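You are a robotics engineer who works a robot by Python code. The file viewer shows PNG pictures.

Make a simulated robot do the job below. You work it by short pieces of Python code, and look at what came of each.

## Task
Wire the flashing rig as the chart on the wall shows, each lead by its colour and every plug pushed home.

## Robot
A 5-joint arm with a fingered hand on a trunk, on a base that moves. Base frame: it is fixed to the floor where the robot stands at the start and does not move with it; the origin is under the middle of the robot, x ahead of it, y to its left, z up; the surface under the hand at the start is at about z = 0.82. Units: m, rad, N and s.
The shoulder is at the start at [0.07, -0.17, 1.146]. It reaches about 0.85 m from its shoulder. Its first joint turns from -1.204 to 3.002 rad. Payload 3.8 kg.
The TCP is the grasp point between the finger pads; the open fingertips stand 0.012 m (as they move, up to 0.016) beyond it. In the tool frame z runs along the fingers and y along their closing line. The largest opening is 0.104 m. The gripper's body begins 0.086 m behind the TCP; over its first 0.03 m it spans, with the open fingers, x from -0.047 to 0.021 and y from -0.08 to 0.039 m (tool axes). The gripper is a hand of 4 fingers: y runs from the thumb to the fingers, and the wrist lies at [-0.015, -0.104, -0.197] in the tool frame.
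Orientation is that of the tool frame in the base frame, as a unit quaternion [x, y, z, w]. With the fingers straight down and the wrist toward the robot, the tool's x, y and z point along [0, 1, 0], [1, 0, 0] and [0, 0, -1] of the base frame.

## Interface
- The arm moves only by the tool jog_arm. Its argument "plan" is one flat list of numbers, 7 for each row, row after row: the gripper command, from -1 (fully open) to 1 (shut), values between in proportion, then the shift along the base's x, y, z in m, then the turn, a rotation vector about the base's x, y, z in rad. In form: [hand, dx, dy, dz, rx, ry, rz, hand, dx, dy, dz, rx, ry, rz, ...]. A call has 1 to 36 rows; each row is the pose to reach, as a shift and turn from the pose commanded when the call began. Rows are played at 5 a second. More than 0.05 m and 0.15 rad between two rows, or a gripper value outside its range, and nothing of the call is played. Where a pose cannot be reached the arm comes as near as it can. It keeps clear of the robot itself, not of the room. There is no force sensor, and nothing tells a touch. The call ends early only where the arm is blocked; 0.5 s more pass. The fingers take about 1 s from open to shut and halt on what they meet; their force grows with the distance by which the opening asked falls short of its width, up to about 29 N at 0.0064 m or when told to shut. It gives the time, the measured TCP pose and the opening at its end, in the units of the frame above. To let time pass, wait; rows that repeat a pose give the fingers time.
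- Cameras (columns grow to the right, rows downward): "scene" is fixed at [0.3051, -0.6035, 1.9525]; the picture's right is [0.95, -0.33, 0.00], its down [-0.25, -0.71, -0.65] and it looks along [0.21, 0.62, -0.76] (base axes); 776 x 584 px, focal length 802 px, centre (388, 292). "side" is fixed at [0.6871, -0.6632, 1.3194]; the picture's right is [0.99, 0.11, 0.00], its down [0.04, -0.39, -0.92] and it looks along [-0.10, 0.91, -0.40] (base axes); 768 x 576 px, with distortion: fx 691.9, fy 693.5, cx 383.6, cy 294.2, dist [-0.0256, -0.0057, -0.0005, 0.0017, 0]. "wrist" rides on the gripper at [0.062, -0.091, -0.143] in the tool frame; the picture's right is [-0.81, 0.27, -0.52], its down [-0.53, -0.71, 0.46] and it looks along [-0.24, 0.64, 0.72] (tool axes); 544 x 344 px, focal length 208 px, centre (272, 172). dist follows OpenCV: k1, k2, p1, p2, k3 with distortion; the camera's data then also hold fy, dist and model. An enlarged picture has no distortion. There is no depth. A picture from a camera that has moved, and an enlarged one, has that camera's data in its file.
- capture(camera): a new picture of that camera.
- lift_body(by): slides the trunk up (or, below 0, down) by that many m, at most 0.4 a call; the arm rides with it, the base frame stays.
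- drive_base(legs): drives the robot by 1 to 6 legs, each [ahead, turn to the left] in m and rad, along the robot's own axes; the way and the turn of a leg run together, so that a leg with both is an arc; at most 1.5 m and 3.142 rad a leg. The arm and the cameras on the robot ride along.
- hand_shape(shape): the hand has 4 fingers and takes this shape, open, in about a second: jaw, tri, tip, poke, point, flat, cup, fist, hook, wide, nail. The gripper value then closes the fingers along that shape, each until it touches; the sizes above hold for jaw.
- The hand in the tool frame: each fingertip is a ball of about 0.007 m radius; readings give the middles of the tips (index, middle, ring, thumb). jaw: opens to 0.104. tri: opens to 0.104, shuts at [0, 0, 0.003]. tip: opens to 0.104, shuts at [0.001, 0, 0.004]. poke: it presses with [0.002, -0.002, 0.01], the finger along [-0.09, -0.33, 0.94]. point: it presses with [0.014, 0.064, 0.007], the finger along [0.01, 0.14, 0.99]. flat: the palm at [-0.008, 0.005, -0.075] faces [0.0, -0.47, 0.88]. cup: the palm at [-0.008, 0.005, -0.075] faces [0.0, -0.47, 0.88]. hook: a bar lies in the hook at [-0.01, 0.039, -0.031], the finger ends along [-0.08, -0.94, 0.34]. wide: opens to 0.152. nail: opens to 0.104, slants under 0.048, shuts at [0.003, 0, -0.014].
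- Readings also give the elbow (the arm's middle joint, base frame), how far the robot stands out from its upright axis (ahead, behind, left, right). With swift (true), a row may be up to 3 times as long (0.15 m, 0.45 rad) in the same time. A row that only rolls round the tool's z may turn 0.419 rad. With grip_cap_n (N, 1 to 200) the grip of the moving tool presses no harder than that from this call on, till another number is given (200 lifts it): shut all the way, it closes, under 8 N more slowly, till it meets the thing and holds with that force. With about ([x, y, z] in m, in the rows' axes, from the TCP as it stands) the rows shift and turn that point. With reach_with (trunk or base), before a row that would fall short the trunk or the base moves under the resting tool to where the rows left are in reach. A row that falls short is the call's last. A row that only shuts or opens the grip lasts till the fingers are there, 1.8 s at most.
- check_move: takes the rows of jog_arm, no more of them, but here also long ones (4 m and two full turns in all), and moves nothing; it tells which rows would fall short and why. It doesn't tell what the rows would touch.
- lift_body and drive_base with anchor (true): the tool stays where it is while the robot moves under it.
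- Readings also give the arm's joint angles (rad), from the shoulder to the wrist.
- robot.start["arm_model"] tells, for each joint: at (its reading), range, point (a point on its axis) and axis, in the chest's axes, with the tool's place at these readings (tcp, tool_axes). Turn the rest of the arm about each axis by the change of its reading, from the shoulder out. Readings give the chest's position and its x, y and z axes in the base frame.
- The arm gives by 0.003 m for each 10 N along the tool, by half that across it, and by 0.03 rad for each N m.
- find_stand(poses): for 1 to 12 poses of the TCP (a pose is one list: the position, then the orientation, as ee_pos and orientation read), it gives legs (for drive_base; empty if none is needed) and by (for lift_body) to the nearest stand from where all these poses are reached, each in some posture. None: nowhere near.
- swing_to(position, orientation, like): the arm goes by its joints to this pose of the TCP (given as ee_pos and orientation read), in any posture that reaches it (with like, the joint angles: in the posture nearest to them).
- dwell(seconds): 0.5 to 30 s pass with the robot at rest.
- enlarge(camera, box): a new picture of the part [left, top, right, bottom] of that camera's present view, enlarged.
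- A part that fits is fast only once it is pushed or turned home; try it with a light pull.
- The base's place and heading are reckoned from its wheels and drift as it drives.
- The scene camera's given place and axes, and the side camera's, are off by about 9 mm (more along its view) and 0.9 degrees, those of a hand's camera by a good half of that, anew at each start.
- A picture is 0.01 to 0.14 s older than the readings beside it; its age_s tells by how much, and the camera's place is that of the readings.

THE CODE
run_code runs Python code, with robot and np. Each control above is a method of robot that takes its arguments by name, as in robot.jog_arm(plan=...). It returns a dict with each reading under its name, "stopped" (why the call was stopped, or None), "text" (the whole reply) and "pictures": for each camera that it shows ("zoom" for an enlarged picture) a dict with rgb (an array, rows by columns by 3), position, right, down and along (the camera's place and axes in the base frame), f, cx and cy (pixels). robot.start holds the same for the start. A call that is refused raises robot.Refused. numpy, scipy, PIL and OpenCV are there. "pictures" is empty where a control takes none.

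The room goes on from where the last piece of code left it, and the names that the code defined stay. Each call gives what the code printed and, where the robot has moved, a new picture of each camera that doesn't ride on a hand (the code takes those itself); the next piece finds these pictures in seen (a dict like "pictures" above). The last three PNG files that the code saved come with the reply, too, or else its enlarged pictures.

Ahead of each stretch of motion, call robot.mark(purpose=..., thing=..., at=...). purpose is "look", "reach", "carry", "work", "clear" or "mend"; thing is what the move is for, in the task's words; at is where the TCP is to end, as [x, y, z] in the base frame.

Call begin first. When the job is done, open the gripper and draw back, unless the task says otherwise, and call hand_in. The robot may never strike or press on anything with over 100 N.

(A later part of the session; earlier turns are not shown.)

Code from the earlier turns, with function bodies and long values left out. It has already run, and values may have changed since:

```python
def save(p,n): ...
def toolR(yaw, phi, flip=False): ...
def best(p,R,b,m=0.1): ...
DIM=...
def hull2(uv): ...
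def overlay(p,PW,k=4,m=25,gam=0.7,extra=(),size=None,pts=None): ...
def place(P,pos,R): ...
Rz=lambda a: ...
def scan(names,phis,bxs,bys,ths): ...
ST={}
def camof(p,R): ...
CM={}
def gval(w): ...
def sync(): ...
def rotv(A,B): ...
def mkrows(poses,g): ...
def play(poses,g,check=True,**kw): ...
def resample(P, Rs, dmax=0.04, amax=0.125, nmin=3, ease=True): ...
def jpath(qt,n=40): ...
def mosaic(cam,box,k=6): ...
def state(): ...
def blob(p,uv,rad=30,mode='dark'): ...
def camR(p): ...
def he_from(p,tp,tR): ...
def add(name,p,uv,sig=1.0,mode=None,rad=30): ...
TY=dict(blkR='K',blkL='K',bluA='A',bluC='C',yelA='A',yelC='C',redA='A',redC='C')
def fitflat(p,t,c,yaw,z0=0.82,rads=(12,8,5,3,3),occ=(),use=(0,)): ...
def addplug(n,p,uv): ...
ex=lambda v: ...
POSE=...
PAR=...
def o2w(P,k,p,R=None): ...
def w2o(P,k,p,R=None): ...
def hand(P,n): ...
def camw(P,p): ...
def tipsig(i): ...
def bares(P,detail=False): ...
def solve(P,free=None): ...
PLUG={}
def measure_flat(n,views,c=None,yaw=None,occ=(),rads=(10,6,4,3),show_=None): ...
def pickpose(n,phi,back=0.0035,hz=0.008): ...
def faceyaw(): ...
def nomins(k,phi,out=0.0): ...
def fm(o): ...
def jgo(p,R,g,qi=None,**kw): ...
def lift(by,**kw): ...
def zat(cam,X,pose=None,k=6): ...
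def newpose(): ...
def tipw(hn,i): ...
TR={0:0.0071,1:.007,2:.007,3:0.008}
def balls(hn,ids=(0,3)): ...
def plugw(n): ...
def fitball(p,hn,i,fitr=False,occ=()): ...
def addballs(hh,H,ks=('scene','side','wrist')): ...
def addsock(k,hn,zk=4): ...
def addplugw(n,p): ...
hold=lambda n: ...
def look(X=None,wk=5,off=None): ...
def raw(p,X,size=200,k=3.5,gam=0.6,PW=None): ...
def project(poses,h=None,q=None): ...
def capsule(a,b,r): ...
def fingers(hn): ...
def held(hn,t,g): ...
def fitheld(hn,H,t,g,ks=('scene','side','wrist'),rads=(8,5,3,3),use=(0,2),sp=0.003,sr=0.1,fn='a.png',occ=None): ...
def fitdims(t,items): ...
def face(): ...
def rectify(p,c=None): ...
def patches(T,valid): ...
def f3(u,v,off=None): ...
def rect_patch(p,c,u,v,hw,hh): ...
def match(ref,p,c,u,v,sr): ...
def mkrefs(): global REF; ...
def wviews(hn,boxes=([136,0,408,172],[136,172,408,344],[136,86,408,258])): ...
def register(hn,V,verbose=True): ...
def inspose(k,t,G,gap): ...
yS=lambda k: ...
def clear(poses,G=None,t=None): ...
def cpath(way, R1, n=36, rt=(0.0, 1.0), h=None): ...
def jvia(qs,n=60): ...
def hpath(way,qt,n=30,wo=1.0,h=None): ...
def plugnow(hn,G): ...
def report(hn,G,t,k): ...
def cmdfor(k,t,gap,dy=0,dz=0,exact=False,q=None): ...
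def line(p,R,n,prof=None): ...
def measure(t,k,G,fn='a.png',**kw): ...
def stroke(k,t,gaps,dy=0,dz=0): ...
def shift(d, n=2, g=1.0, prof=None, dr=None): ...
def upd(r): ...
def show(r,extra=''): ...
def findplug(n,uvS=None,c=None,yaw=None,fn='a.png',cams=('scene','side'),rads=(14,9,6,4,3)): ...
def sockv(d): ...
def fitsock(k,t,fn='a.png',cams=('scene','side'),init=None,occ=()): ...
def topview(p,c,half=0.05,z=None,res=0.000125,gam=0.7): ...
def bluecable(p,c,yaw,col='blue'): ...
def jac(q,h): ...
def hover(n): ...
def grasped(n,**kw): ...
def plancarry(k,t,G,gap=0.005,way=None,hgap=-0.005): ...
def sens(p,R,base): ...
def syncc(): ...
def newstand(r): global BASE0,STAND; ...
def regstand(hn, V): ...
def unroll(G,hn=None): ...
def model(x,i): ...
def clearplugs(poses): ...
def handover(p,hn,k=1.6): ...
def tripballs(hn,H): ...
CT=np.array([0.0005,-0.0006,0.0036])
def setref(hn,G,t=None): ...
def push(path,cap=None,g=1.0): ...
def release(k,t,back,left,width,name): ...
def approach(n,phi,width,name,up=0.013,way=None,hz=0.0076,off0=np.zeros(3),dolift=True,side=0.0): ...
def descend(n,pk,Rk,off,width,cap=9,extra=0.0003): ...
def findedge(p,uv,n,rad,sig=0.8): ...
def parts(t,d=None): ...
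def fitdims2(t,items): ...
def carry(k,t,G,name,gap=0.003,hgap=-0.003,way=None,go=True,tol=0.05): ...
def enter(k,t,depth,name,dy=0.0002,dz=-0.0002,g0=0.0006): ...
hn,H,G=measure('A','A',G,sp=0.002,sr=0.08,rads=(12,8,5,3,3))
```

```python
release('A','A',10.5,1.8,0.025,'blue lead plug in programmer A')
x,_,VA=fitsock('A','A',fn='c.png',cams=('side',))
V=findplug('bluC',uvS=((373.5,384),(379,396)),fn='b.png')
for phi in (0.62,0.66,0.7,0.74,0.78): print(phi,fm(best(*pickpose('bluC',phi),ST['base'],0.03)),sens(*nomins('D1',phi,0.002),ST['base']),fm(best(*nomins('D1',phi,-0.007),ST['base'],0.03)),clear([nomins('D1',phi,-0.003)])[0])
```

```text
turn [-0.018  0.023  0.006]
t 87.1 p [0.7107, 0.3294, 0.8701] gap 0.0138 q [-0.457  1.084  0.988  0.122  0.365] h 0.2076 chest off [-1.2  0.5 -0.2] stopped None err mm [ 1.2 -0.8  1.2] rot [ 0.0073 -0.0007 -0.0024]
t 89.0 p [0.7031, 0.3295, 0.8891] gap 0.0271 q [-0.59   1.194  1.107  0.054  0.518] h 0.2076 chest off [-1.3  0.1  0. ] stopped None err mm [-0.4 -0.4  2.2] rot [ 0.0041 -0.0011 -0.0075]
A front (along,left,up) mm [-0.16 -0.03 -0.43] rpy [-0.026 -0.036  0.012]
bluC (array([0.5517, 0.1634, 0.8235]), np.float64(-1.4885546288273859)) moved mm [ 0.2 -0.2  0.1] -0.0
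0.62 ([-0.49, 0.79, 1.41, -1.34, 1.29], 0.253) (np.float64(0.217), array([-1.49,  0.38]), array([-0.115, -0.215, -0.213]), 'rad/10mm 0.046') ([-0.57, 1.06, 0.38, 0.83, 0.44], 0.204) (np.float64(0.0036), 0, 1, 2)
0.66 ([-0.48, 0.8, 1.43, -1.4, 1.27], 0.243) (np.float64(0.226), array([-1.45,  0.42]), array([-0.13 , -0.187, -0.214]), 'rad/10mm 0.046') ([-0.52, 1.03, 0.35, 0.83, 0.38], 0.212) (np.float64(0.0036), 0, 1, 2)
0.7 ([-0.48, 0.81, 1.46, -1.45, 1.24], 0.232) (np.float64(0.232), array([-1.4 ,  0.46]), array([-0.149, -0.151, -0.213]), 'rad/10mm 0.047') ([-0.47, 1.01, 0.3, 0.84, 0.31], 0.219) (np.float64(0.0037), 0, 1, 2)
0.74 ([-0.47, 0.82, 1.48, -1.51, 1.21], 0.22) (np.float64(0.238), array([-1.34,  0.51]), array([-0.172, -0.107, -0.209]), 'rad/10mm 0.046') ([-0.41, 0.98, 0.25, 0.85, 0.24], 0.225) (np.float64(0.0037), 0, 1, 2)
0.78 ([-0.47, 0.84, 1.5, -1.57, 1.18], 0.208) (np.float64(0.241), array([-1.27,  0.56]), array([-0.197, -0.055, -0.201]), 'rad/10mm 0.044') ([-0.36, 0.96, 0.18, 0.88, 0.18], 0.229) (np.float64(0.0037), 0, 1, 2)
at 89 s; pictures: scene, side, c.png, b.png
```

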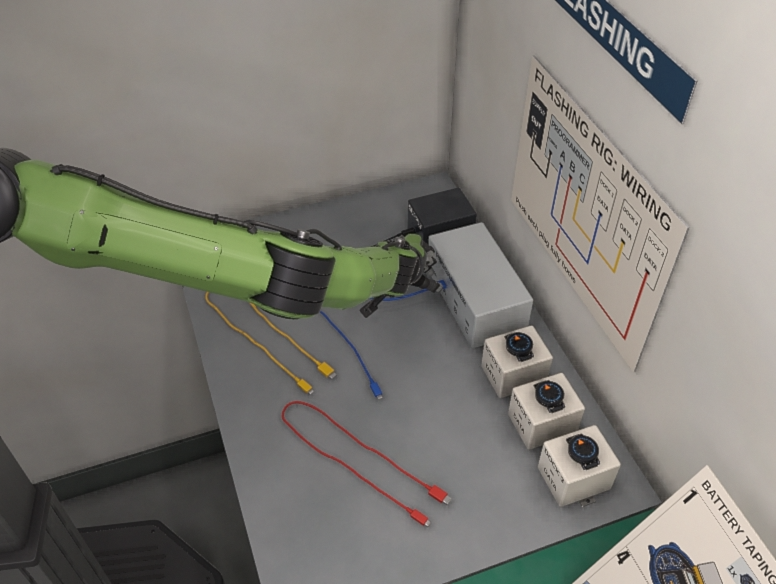

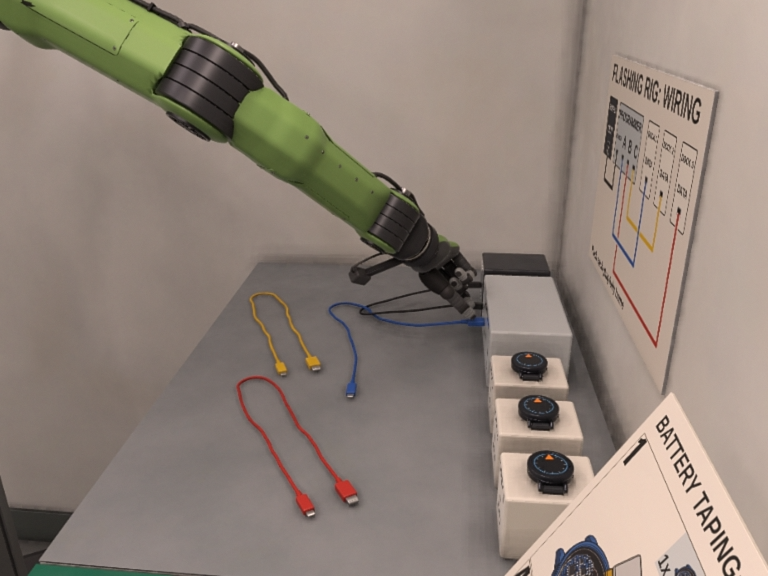

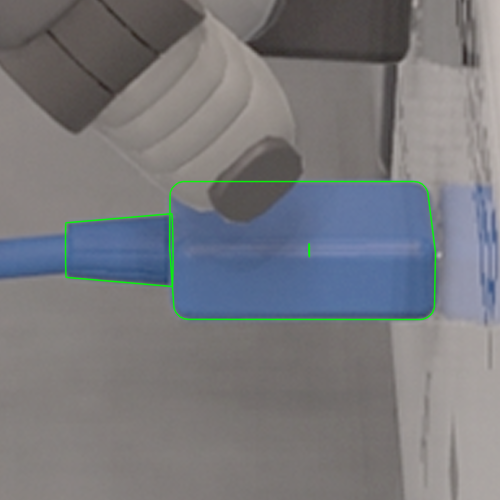

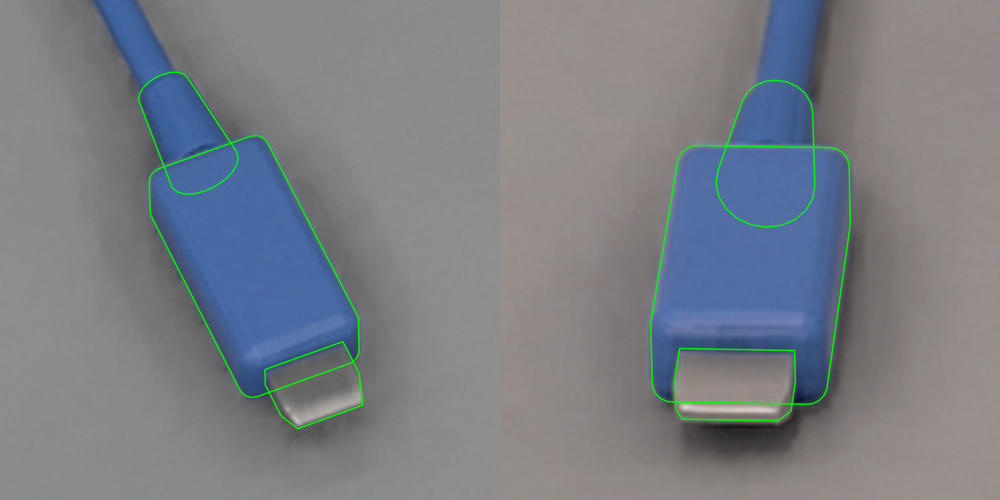

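```python
pk,Rk,hn,Hh,off=approach('bluC',0.70,0.022,'blue lead narrow plug',off0=np.array([0.003,-0.0012,0.0012]))
```

```text
pick [0.5505 0.1789 0.8304] ([-0.48, 0.81, 1.46, -1.45, 1.24], 0.232) dh 0.02390088449184849
t 90.0 p [0.7052, 0.3292, 0.9125] gap 0.0271 q [-0.588  1.192  1.107  0.054  0.518] h 0.231 chest off [-0.9  0.5  0. ] stopped None err mm [ 1.7 -0.7  1.7] rot [ 0.0041 -0.0011 -0.0075]
15 [-0.0088 -0.0174  0.0051] 0.13515597212872285 ((np.float64(0.0224), 0, 1, 1), (np.float64(0.012), 14, 1)) (0.0306, 1, 0, 'A')
t 93.3 p [0.5493, 0.1785, 0.8422] gap 0.019 q [-0.49   0.827  1.492 -1.489  1.251] h 0.2363 chest off [-0.8  0.3  0. ] stopped None err mm [ 1.8 -1.6 -0. ] rot [ 0.0007  0.0021 -0.0048]
register H32 7 u range 1645 4246 rms px 0.06 dp mm [ 1.12 -0.71  1.06] dr [ 0.0018 -0.0017  0.0019]
hand-cmd mm [ 2.9 -2.3  1. ] [ 0.0025  0.0004 -0.0029] [[0.0, 0.018, 0.0044], [-0.0002, -0.0191, 0.0029]]
0 height of ball bottom mm 13.48 tool [ 0.2 17.9  4.1] [0.0002, 0.0001, 0.0002]
3 height of ball bottom mm 11.42 tool [  1.6 -18.7   3.6] [0.0002, 0.0002]
to go [  0.0671   1.0656 -12.8454]
at 93 s; pictures: scene, side, a.png, b.png
```

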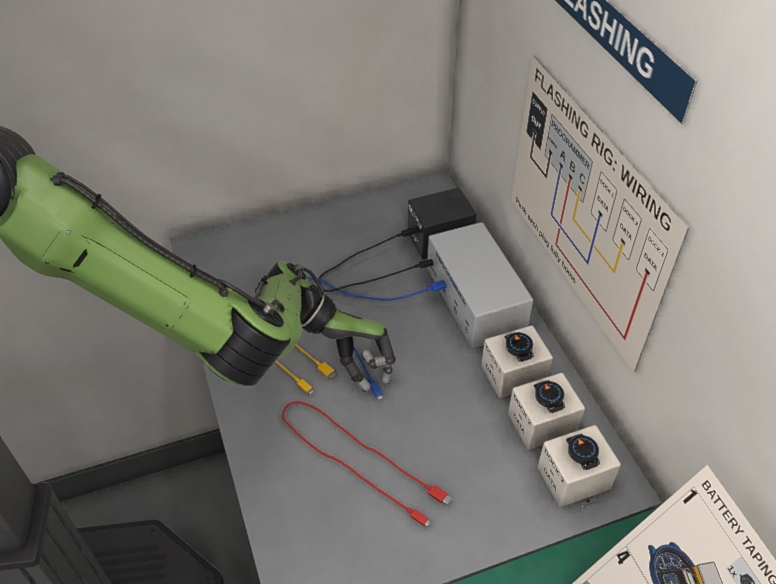

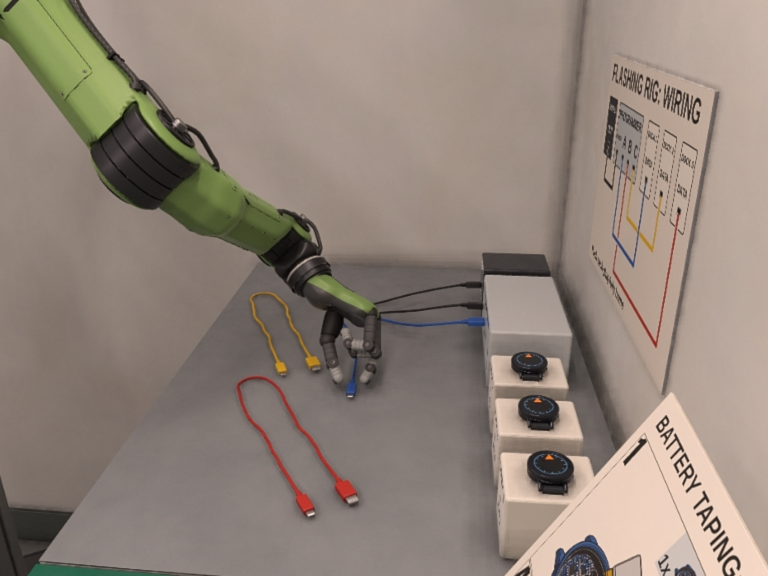

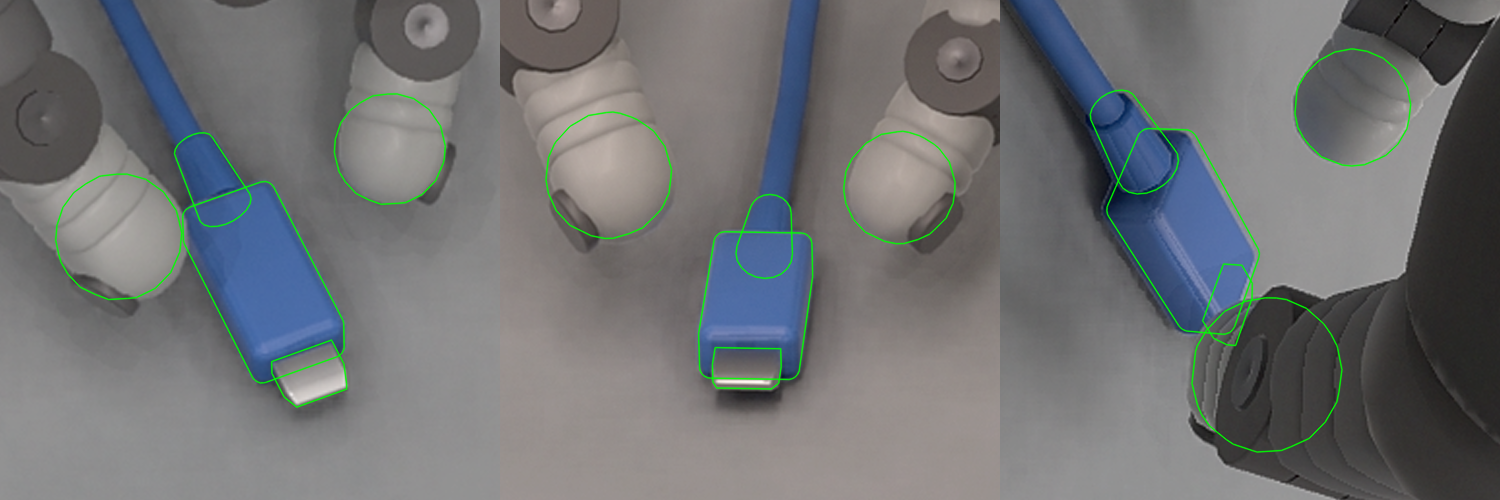

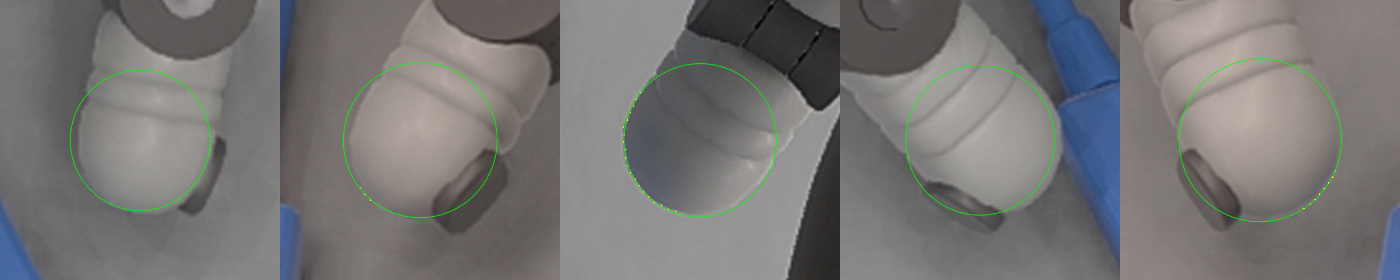

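```python
def tripballs(hn,H): return None,np.zeros((8,8,3),np.uint8)
descend('bluC',pk,Rk,off+[0.0008,0,0],0.022,cap=10,extra=0.0016)
def grasped(n,**kw):
    t=TY[n];hn,H=look();H['V']=wviews(hn);register(hn,H['V']);hp,hR=hand(PAR,hn);c,yaw=PLUG[n]
    g=(hR.T@(c+Rz(yaw)@[DIM[t]['L']/2,0,0]-hp),hR.T@Rz(yaw));g[0][1]=(g[1]@[0.0155,0,0])[1]+0.0003
    G=fitheld(hn,H,t,g,use=(0,2),sp=0.0015,sr=0.06,rads=(12,8,5,3,3),**kw);setref(hn,G)
    print('plug height',(plugnow(hn,G)[0][2]-PAR['z0'][0])*1e3);save(np.hstack([raw(H[k],hp+hR@CT,200,3) for k in('scene','side')]),'b.png');return hn,H,G
hn,Hg,G=grasped('bluC')
```

```text
res [ 0.008   0.0159 -0.0046]
t 95.3 p [0.5477, 0.1822, 0.8311] gap 0.0163 q [-0.452  0.801  1.436 -1.457  1.223] h 0.2363 chest off [-1.3  0.3  0. ] stopped None err mm [0.9 1.1 3.3] rot [-0.0063 -0.0064 -0.007 ]
[[0.0013, 0.0127, 0.0031], [-0.0077, -0.0026, -0.0536], [-0.025, -0.0066, -0.0624], [0.0003, -0.0103, 0.0008]]
register H33 4 u range 1676 2011 rms px 0.17 dp mm [ 0.86 -0.78  0.04] dr [-0.0001 -0.     -0.0025]
n [(0, 0, 35), (0, 2, 17), (1, 0, 40), (1, 2, 11), (2, 0, 19), (2, 2, 30)] med 0.52
delta mm [-1.    2.39 -0.23] rad [ 0.004 -0.029 -0.01 ] sd [0.16 0.05 0.1 ] [0.024 0.006 0.004]
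plug world rpy [ 0.004 -0.029 -1.499] front [0.554  0.1519 0.8237] pinch in plug [-17.8  -3.2   4.9]
plug height 3.922896995060543
at 95 s; pictures: scene, side, a.png, b.png
```

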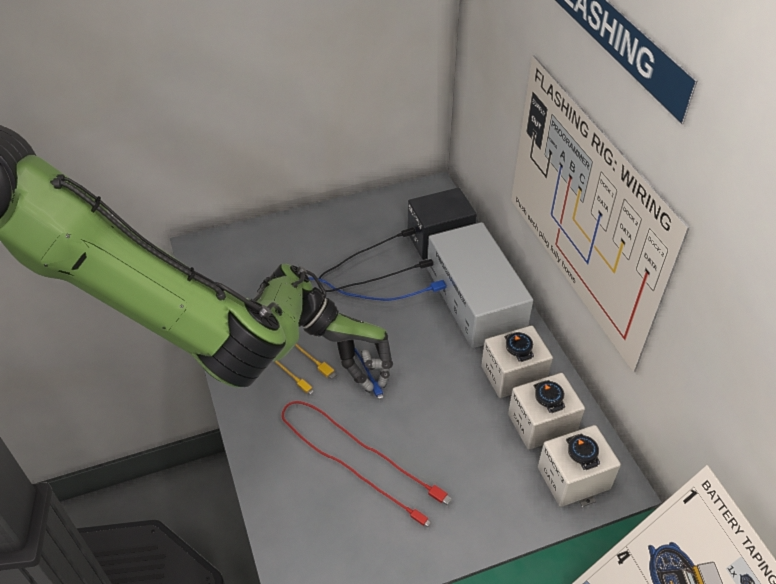

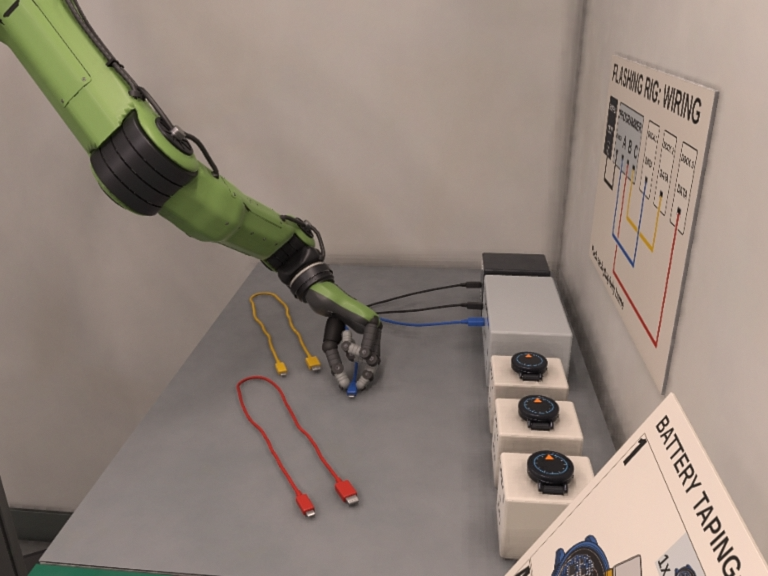

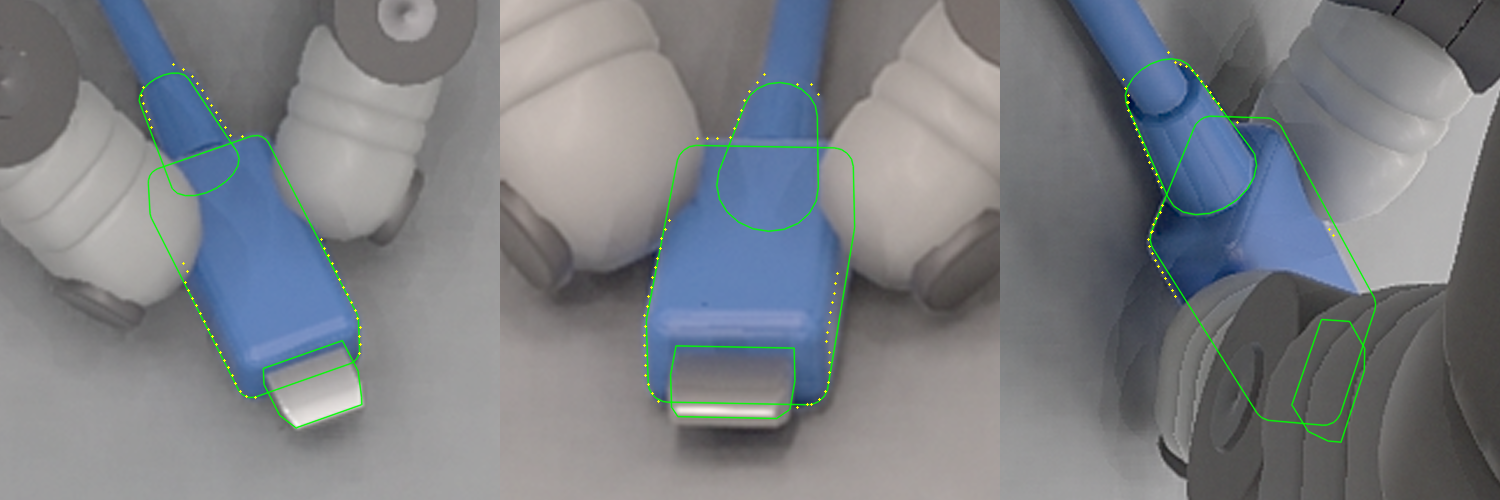

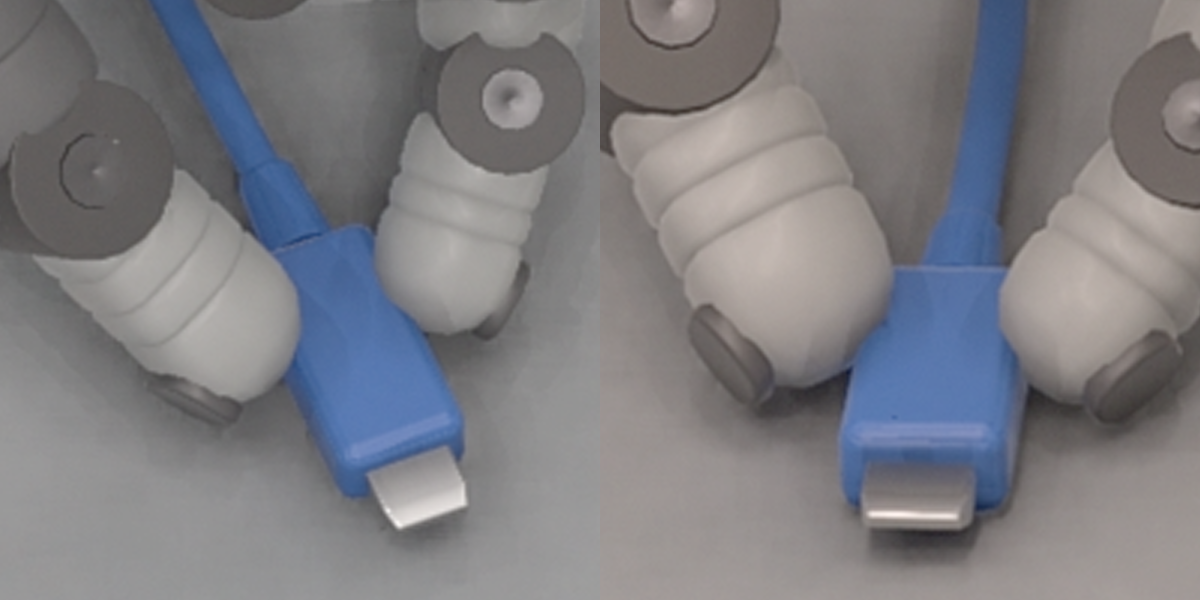

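```python
robot.mark(purpose="carry",thing="narrow blue plug",at=[float(x) for x in (CM['p']+np.array([.002,0,.016]))])
play(project([(CM['p']+np.array(d),CM['R']) for d in ([0,0,.003],[0,0,.009],[.002,0,.016])]),1.0)
hn,H=look();H['V']=wviews(hn);register(hn,H['V']);G=fitheld(hn,H,'C',G,use=(0,2),sp=.0015,sr=.08,rads=(12,8,5,3,3))
print(hn,G)
import inspect
```

```text
t 97.1 p [0.5503, 0.181, 0.8455] gap 0.0001 q [-0.478  0.827  1.485 -1.497  1.239] h 0.2363 chest off [-0.9  0.4  0. ] stopped None err mm [ 1.5 -0.1  1.7] rot [-0.0068 -0.0036 -0.0047]
register H34 9 u range 1645 4246 rms px 0.05 dp mm [ 0.97 -1.31 -0.71] dr [0.0002 0.0022 0.0009]
n [(0, 0, 6), (0, 2, 0), (1, 0, 34), (2, 0, 0), (2, 2, 3)] med 0.27
delta mm [ 0.47 -3.17 -2.52] rad [-0.139  0.162 -0.002] sd [0.59 0.13 0.43] [0.028 0.035 0.012]
plug world rpy [-0.115  0.116 -1.495] front [0.5541 0.1491 0.8332] pinch in plug [-19.5  -1.2   6.2]
H34 (array([-0.008 , -0.0004,  0.0223]), array([[-0.675 ,  0.0874, -0.7326],
       [-0.007 ,  0.9922,  0.1248],
       [ 0.7378,  0.0894, -0.6691]]))
at 101 s; pictures: scene, side, a.png
```

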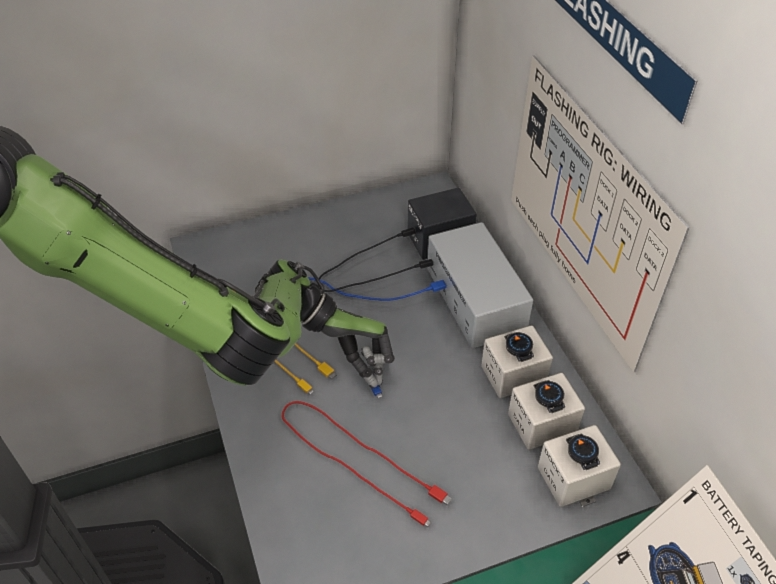

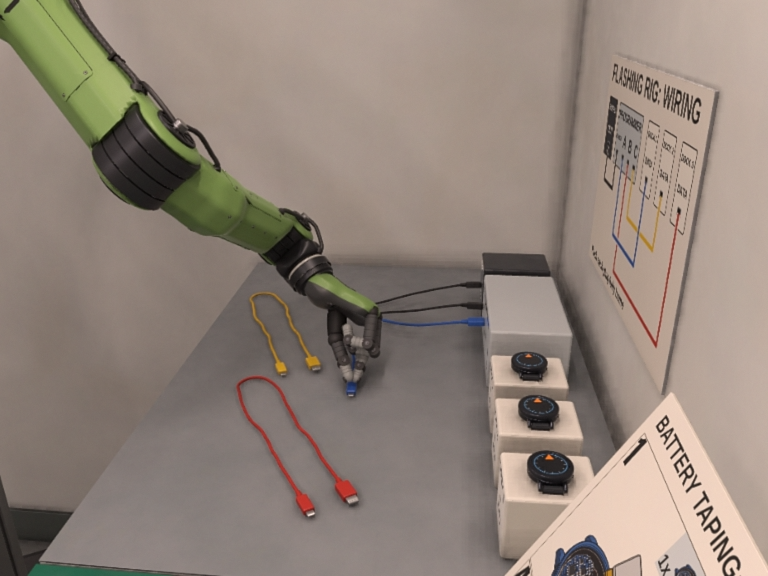

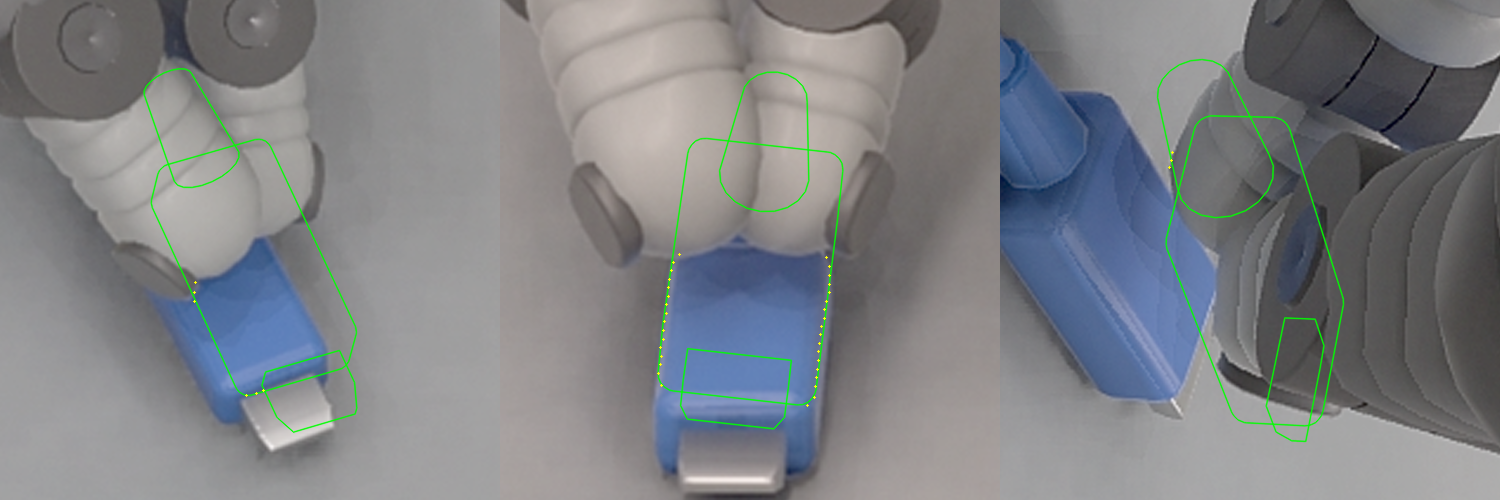

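```python
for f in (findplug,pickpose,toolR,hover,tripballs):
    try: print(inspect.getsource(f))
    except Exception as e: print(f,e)
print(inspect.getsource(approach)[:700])
print('CT',CT)
for k in ('H32','H33','H34'):
    hp,hR=hand(PAR,k);T=np.array(POSE[k]['tips']);print(k,T[[0,3]],[(hp+hR@T[i]-[0,0,PAR['z0'][0]]).round(4) for i in (0,3)])
save(np.hstack([raw(Hg[k],hand(PAR,'H33')[0]+hand(PAR,'H33')[1]@CT,200,3) for k in('scene','side')]),'b.png')
print([k for k in Hg], Hg['wrist']['rgb'].shape)
save(Hg['wrist']['rgb'],'c.png')
```

```text
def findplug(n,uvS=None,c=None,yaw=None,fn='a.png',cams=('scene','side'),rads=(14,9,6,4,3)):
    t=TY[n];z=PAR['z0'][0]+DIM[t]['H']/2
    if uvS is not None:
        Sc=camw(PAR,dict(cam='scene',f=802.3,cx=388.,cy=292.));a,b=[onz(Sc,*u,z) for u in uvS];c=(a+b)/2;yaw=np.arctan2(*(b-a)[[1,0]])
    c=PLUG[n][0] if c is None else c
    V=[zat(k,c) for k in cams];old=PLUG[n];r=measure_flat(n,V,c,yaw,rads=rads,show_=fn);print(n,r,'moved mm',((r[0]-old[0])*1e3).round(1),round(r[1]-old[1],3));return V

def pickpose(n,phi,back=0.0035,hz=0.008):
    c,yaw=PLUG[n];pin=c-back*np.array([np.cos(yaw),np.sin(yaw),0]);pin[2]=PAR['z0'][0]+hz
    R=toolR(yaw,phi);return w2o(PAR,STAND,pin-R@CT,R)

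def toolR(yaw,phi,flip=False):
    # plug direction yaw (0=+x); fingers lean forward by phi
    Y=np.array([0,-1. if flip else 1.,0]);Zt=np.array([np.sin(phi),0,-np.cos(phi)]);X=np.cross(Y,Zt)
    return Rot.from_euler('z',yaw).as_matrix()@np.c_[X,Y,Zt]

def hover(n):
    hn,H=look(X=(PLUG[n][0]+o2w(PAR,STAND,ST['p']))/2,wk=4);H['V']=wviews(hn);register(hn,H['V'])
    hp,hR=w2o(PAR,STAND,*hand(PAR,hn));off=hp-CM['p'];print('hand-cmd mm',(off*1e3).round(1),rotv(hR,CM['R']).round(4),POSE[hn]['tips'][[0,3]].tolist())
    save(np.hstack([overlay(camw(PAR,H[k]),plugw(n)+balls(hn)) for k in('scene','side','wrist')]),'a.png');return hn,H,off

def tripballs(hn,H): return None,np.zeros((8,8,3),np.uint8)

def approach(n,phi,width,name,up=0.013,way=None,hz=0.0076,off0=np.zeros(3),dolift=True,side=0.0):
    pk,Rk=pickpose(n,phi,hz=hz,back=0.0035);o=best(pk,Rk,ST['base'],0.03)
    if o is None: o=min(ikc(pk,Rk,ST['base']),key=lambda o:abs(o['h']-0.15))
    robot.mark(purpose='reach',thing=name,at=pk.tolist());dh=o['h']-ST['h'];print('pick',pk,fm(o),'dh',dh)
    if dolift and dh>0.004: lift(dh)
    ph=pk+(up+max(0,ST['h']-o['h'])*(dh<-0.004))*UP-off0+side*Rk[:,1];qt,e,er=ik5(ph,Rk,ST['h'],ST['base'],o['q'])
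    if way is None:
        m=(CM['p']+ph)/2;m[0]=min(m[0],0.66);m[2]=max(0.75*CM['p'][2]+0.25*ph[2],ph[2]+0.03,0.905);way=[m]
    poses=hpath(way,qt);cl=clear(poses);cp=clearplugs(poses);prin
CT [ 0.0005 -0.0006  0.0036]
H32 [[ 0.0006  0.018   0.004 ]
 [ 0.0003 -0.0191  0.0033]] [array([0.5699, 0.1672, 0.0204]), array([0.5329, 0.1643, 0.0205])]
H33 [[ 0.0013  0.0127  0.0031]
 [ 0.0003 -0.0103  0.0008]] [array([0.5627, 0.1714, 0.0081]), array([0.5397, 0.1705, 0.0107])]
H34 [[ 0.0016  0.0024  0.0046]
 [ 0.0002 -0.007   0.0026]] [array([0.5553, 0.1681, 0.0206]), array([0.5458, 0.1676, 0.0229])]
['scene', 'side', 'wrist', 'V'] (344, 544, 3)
at 101 s; pictures: b.png, c.png
```

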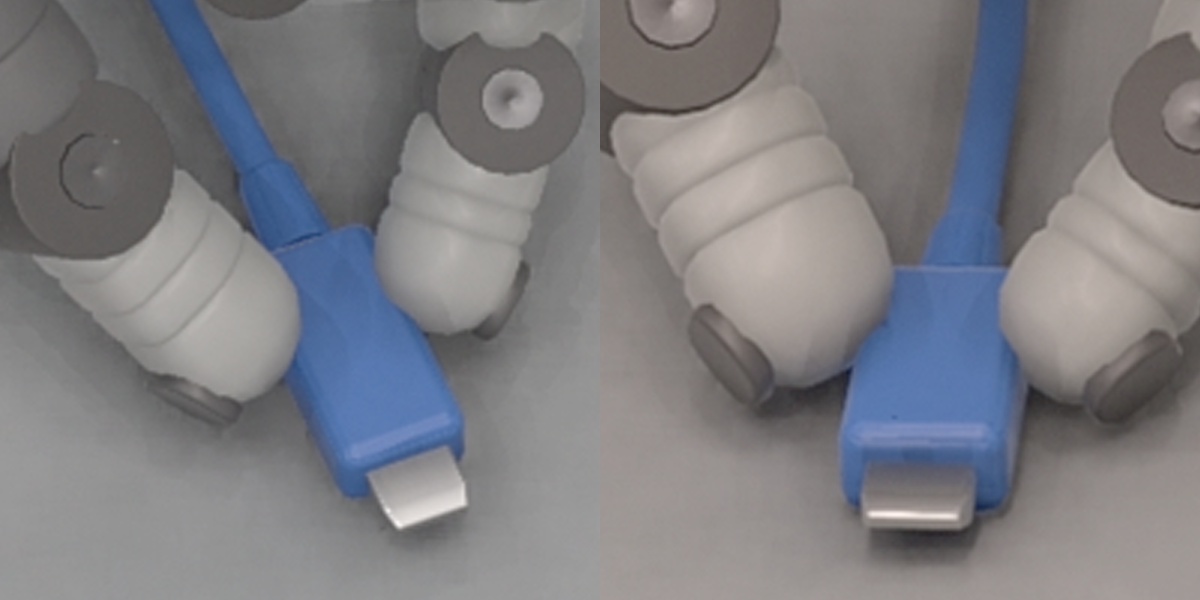

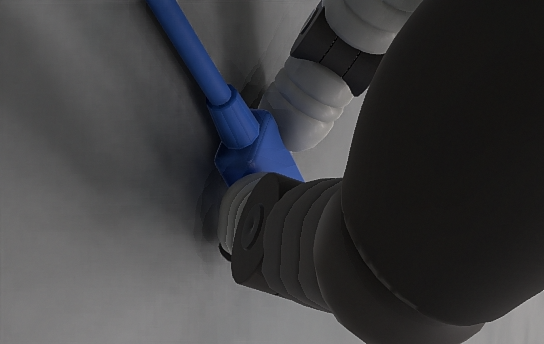

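```python
print(POSE['H33'].keys())
for k in sorted([k for k in POSE if k.startswith('H') and k[1:].isdigit()],key=lambda s:int(s[1:])):
    P_=POSE[k]
    try:
        hp,hR=hand(PAR,k);T=np.array(P_['tips']);
        print(k,'idx',(T[0]*1e3).round(1),'thb',(T[3]*1e3).round(1),'z',[((hp+hR@T[i])[2]*1e3-PAR['z0'][0]*1e3).round(1) for i in (0,3)],'xy',hp[:2].round(3),'nz',(PAR['n'+k][:3]*1e3).round(1), 'cmdz',(round((P_['cm'][0]+P_['cm'][1]@CT)[2]*1e3-PAR['z0'][0]*1e3,1) if 'cm' in P_ else None),'Yz',hR[2,1].round(3))
    except Exception as e: print(k,e)
```

```text
dict_keys(['p', 'R', 'tips', 'gap', 'stand', 'cm'])
H0 idx [ 1.4 57.5  3.2] thb [ -0.6 -59.    2.4] z [np.float64(205.5), np.float64(206.1)] xy [ 0.636 -0.161] nz [-0.3 -0.1 -0. ] cmdz None Yz 0.002
H1 idx [ 0.7 19.6  3.3] thb [  0.4 -21.1   2.7] z [np.float64(226.5), np.float64(218.3)] xy [0.585 0.356] nz [-0.1  0.6  0. ] cmdz None Yz 0.219
H2 idx [-0.4 19.3  4.4] thb [  0.6 -19.7   2.5] z [np.float64(29.6), np.float64(30.5)] xy [0.665 0.288] nz [ 0.1 -0.6 -0. ] cmdz 29.6 Yz -0.002
H3 idx [2.8 9.4 1.8] thb [ 0.1 -9.   0.4] z [np.float64(7.3), np.float64(10.1)] xy [0.664 0.288] nz [0. 0. 0.] cmdz 7.3 Yz 0.0
H4 idx [1.5 9.7 3. ] thb [  0.9 -10.6   1. ] z [np.float64(31.2), np.float64(32.9)] xy [0.665 0.286] nz [ 1.6 -1.  -0.2] cmdz 32.4 Yz 0.008
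H5 idx [ 1.8 10.2  2.8] thb [  0.2 -10.7   2.5] z [np.float64(158.3), np.float64(158.4)] xy [0.699 0.468] nz [-0.1  0.5  0.7] cmdz 160.3 Yz 0.052
H6 idx [ 2.7 10.3  3.3] thb [  2.3 -11.3   2.7] z [np.float64(47.2), np.float64(46.3)] xy [0.703 0.47 ] nz [-0.3  1.5  0.7] cmdz 50.2 Yz 0.075
H7 idx [ 2.7 10.3  3.3] thb [  2.3 -11.3   2.7] z [np.float64(49.7), np.float64(49.3)] xy [0.702 0.466] nz [-0.5  1.8 -1.2] cmdz 51.8 Yz 0.052
H8 idx [ 2.7 10.3  3.3] thb [  2.3 -11.3   2.7] z [np.float64(48.7), np.float64(48.7)] xy [0.706 0.469] nz [-1.   0.4 -0.8] cmdz 50.5 Yz 0.033
H9 idx [2.7 9.4 2. ] thb [  2.8 -10.1   1.5] z [np.float64(48.7), np.float64(48.9)] xy [0.712 0.472] nz [-0.8  1.2  0.8] cmdz 50.1 Yz 0.002
H10 idx [2.7 9.4 2. ] thb [ 3.  -8.8  1.3] z [np.float64(47.4), np.float64(47.7)] xy [0.712 0.471] nz [-0.   1.7 -1. ] cmdz 49.0 Yz -0.001
H11 idx [2.7 9.4 2. ] thb [ 1.  -9.1  1.5] z [np.float64(47.0), np.float64(48.6)] xy [0.712 0.468] nz [0.3 0.6 0.2] cmdz 49.0 Yz 0.002
H12 idx [ 1.8 10.2  3.5] thb [ 0.3 -9.   0.7] z [np.float64(47.0), np.float64(50.1)] xy [0.716 0.467] nz [-0.3  0.5  0.7] cmdz 49.3 Yz -0.003
H13 idx [ 1.8 10.2  3.5] thb [ 0.4 -8.9  1.1] z [np.float64(47.1), np.float64(49.9)] xy [0.716 0.468] nz [-0.1  1.  -0.4] cmdz 49.3 Yz -0.004
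H14 idx [ 0.5 10.   3. ] thb [-0.4 -9.   1. ] z [np.float64(47.9), np.float64(49.9)] xy [0.714 0.468] nz [-0.3  1.3  0.4] cmdz 49.3 Yz 0.004
H15 idx [ 1.5 15.6  4. ] thb [ -0.5 -17.4   3. ] z [np.float64(31.6), np.float64(33.6)] xy [0.609 0.278] nz [ 0.3 -1.6  0.5] cmdz 34.8 Yz 0.002
H16 idx [ 1.8 10.6  2.8] thb [-1.  -9.7  2.9] z [np.float64(9.2), np.float64(11.0)] xy [0.608 0.278] nz [ 1.7 -1.4 -0.8] cmdz 10.8 Yz -0.002
H17 idx [ 0.7 10.1  3.7] thb [ 0.3 -8.8  2.4] z [np.float64(48.2), np.float64(46.4)] xy [0.648 0.381] nz [ 0.  -0.  -0.5] cmdz 46.0 Yz 0.155
H18 idx [1.8 7.4 2.5] thb [-8.  -8.1  1.6] z [np.float64(50.8), np.float64(58.3)] xy [0.708 0.375] nz [ 0.5  1.5 -0.1] cmdz 49.7 Yz -0.024
H19 idx [1.8 7.4 2.5] thb [-8.  -8.1  1.6] z [np.float64(50.8), np.float64(58.3)] xy [0.708 0.375] nz [ 0.5  1.5 -0.1] cmdz 49.7 Yz -0.024
H20 idx [ 1.  16.3  3.8] thb [  0.8 -17.8   3.3] z [np.float64(19.5), np.float64(19.7)] xy [0.706 0.411] nz [ 0.2  1.7 -0.3] cmdz 19.7 Yz 0.007
H21 idx [ 0.8 10.4  3. ] thb [ -0.2 -11.8   1.7] z [np.float64(8.2), np.float64(9.7)] xy [0.707 0.413] nz [ 0.9  2.7 -0.7] cmdz 6.7 Yz 0.004
H22 idx [ 1.6 10.3  3.9] thb [ -0.2 -11.8   1.7] z [np.float64(46.6), np.float64(50.3)] xy [0.702 0.379] nz [0.7 2.4 1.8] cmdz 46.7 Yz -0.04
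H23 idx [2.  9.8 3.8] thb [  0.  -10.9   1.8] z [np.float64(45.9), np.float64(49.1)] xy [0.71  0.377] nz [-0.   1.6 -0.7] cmdz 46.8 Yz -0.017
H24 idx [2.2 9.4 3.1] thb [ 1.7 -9.8  1.4] z [np.float64(47.5), np.float64(48.9)] xy [0.718 0.377] nz [-0.9  2.4 -0.7] cmdz 47.3 Yz 0.007
H25 idx [ 0.6 19.8  4. ] thb [  0.3 -19.7   3.3] z [np.float64(21.9), np.float64(21.7)] xy [0.6   0.179] nz [ 1.7 -1.6 -0.7] cmdz 20.6 Yz 0.022
H26 idx [ 2.  15.5  2.9] thb [  0.5 -13.5   2.2] z [np.float64(7.7), np.float64(9.2)] xy [0.599 0.18 ] nz [ 1.1 -0.2 -0.3] cmdz 6.2 Yz 0.001
H27 idx [-0.2 14.6  3.9] thb [  0.1 -12.9   3. ] z [np.float64(24.4), np.float64(24.2)] xy [0.602 0.182] nz [ 1.4 -0.8 -0.4] cmdz 22.2 Yz 0.023
H28 idx [-0.2 14.6  3.9] thb [  0.1 -12.9   3. ] z [np.float64(50.4), np.float64(50.7)] xy [0.707 0.318] nz [0.6 1.1 0.4] cmdz 47.9 Yz 0.004
H29 idx [-0.2 14.6  3.9] thb [  0.1 -12.9   3. ] z [np.float64(50.7), np.float64(51.3)] xy [0.71  0.318] nz [1.2 1.3 0.8] cmdz 47.6 Yz -0.004
H30 idx [ 1.7 13.4  2.3] thb [  1.1 -12.9   2.1] z [np.float64(48.5), np.float64(48.8)] xy [0.714 0.318] nz [0.4 0.8 0.8] cmdz 46.0 Yz 0.013
H31 idx [ 1.7 13.4  2.3] thb [  1.7 -13.6   2.9] z [np.float64(49.9), np.float64(48.7)] xy [0.72  0.318] nz [ 1.1  2.4 -0.9] cmdz 46.3 Yz 0.029
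H32 idx [ 0.6 18.   4. ] thb [  0.3 -19.1   3.3] z [np.float64(20.4), np.float64(20.5)] xy [0.552 0.168] nz [ 1.1 -0.7  1.1] cmdz 19.4 Yz 0.016
H33 idx [ 1.3 12.7  3.1] thb [  0.3 -10.3   0.8] z [np.float64(8.1), np.float64(10.7)] xy [0.55  0.171] nz [ 0.9 -0.8  0. ] cmdz 4.9 Yz -0.009
H34 idx [1.6 2.4 4.6] thb [ 0.2 -7.   2.6] z [np.float64(20.6), np.float64(22.9)] xy [0.553 0.17 ] nz [ 1.  -1.3 -0.7] cmdz 21.0 Yz 0.011
at 101 s; pictures: none, as the robot has not moved
```

```python
print(TR)
def ballimg(hn,H,dz=0,ks=('scene','side','wrist'),extra=[]):
    return np.hstack([overlay(camw(PAR,H[k]),[b+np.array([0,0,dz]) for b in balls(hn)]+extra) for k in ks])
save(ballimg('H33',Hg,0,extra=plugw('bluC')),'a.png')
save(ballimg('H34',H,0,extra=plugw('bluC')),'b.png')
save(ballimg('H32',Hh,0,extra=plugw('bluC')),'c.png')
for k in ('H25','H26','H27','H32','H33','H34'): print(k,((POSE[k]['p']-POSE[k]['cm'][0])*1e3).round(1),rotv(POSE[k]['R'],POSE[k]['cm'][1]).round(4),POSE[k]['gap'])
```

```text
{0: 0.0071, 1: 0.007, 2: 0.007, 3: 0.008}
H25 [0.6 0.4 1.8] [-0.002  -0.0041 -0.0022] 0.025
H26 [ 2.9 -1.2  2.4] [-0.0021 -0.0048  0.0007] 0.0203
H27 [ 3.6 -0.9  2. ] [-0.0059 -0.0065 -0.003 ] 0.0152
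H32 [ 1.8 -1.6 -0. ] [ 0.0007  0.0021 -0.0048] 0.019
H33 [0.9 1.1 3.3] [-0.0063 -0.0064 -0.007 ] 0.0163
H34 [ 1.5 -0.1  1.7] [-0.0068 -0.0036 -0.0047] 0.0001
at 101 s; pictures: a.png, b.png, c.png
```

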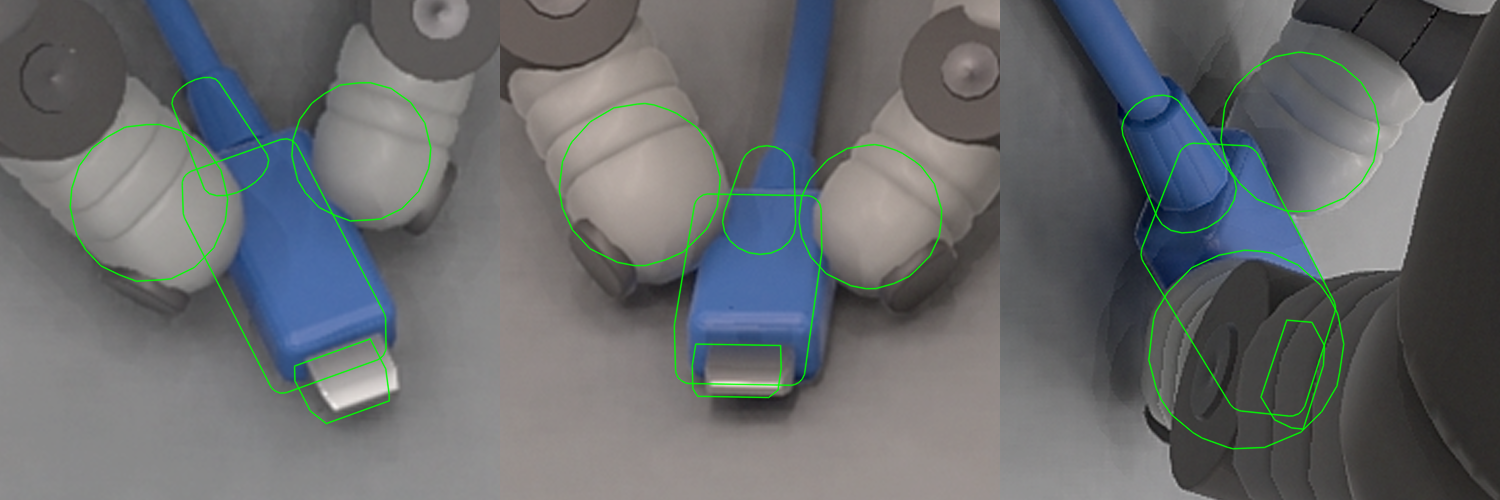

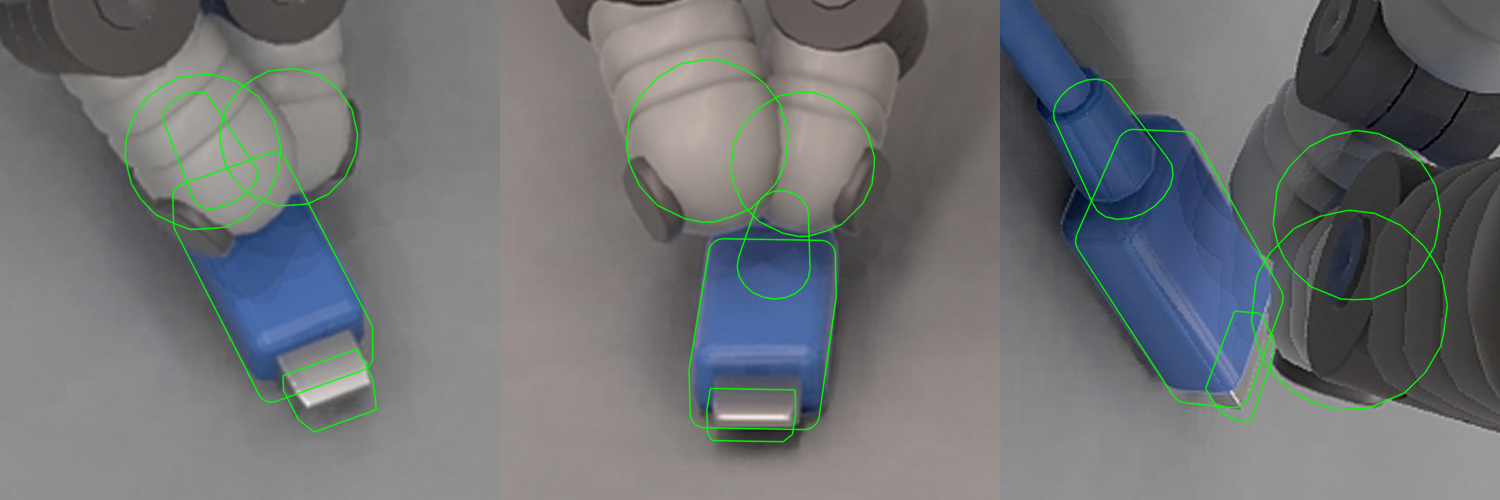

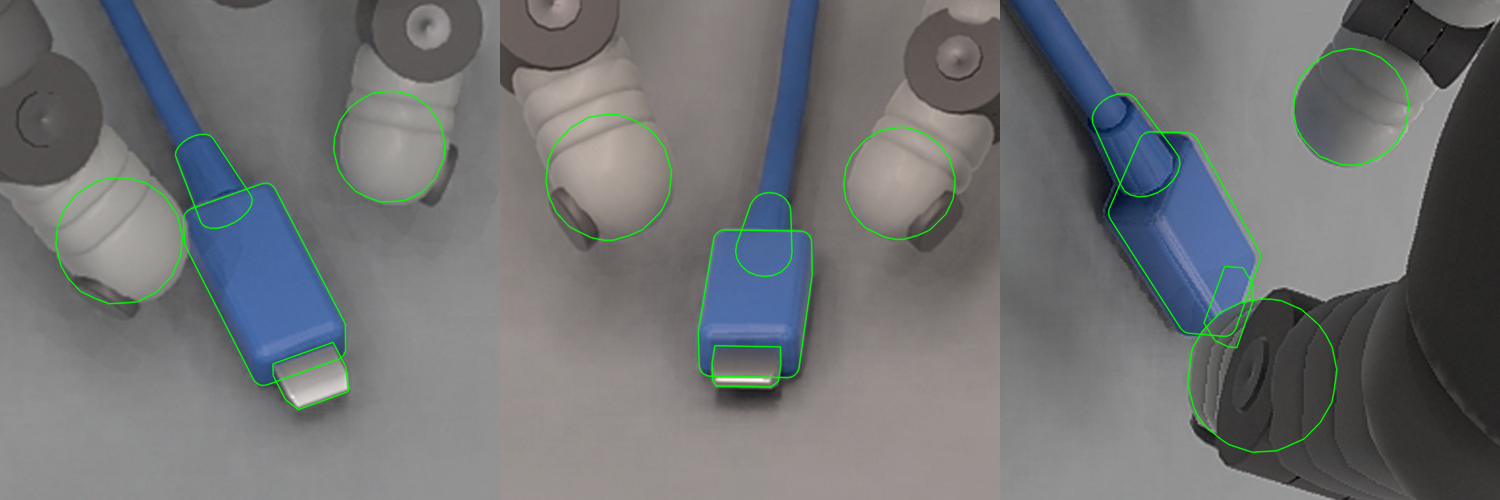

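```python
V=findplug('bluC')
for phi in (0.3,0.5,0.7,0.8,0.9,0.95,1.0,1.05):
    o=best(*pickpose('bluC',phi),ST['base'],0.03)
    print(phi,fm(o) if o else None,'|',sens(*nomins('D1',phi),ST['base']), fm(best(*nomins('D1',phi),ST['base'],0.03)) if best(*nomins('D1',phi),ST['base'],0.03) else None, clear([pickpose('bluC',phi)]))
```

```text
bluC (array([0.5515, 0.1662, 0.8235]), np.float64(-1.4637157625409989)) moved mm [-0.3  2.8  0. ] 0.025
0.3 ([-0.57, 0.77, 1.29, -0.9, 1.52], 0.306) | (np.float64(0.118), array([-2.26,  0.59]), array([-0.175, -0.426, -0.268]), 'rad/10mm 0.042') ([-0.85, 1.28, 0.39, 1.09, 0.91], 0.118) ((np.float64(0.1467), 0, 7, 2), (np.float64(0.0007), 0, 1))
0.5 ([-0.52, 0.78, 1.37, -1.17, 1.37], 0.276) | (np.float64(0.185), array([-1.64,  0.37]), array([-0.106, -0.275, -0.214]), 'rad/10mm 0.045') ([-0.69, 1.13, 0.45, 0.86, 0.61], 0.185) ((np.float64(0.1471), 0, 7, 1), (np.float64(0.0008), 0, 1))
0.7 ([-0.49, 0.83, 1.49, -1.46, 1.24], 0.227) | (np.float64(0.23), array([-1.42,  0.46]), array([-0.149, -0.154, -0.215]), 'rad/10mm 0.047') ([-0.46, 0.99, 0.3, 0.83, 0.29], 0.23) ((np.float64(0.1471), 0, 7, 1), (np.float64(0.0008), 0, 1))
0.8 ([-0.49, 0.85, 1.55, -1.6, 1.17], 0.197) | (np.float64(0.239), array([-1.24,  0.59]), array([-0.208, -0.031, -0.198]), 'rad/10mm 0.043') ([-0.31, 0.93, 0.13, 0.9, 0.12], 0.239) ((np.float64(0.1472), 0, 7, 1), (np.float64(0.0008), 0, 1))
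0.9 ([-0.48, 0.89, 1.6, -1.73, 1.1], 0.165) | None None ((np.float64(0.1473), 0, 7, 1), (np.float64(0.0008), 0, 1))
0.95 ([-0.47, 0.91, 1.63, -1.8, 1.06], 0.147) | None None ((np.float64(0.1474), 0, 7, 1), (np.float64(0.0008), 0, 1))
1.0 ([-0.47, 0.93, 1.66, -1.86, 1.03], 0.13) | None None ((np.float64(0.1475), 0, 7, 1), (np.float64(0.0007), 0, 1))
1.05 ([-0.47, 0.95, 1.69, -1.93, 0.99], 0.112) | None None ((np.float64(0.1475), 0, 7, 1), (np.float64(0.0007), 0, 1))
at 101 s; pictures: a.png
```

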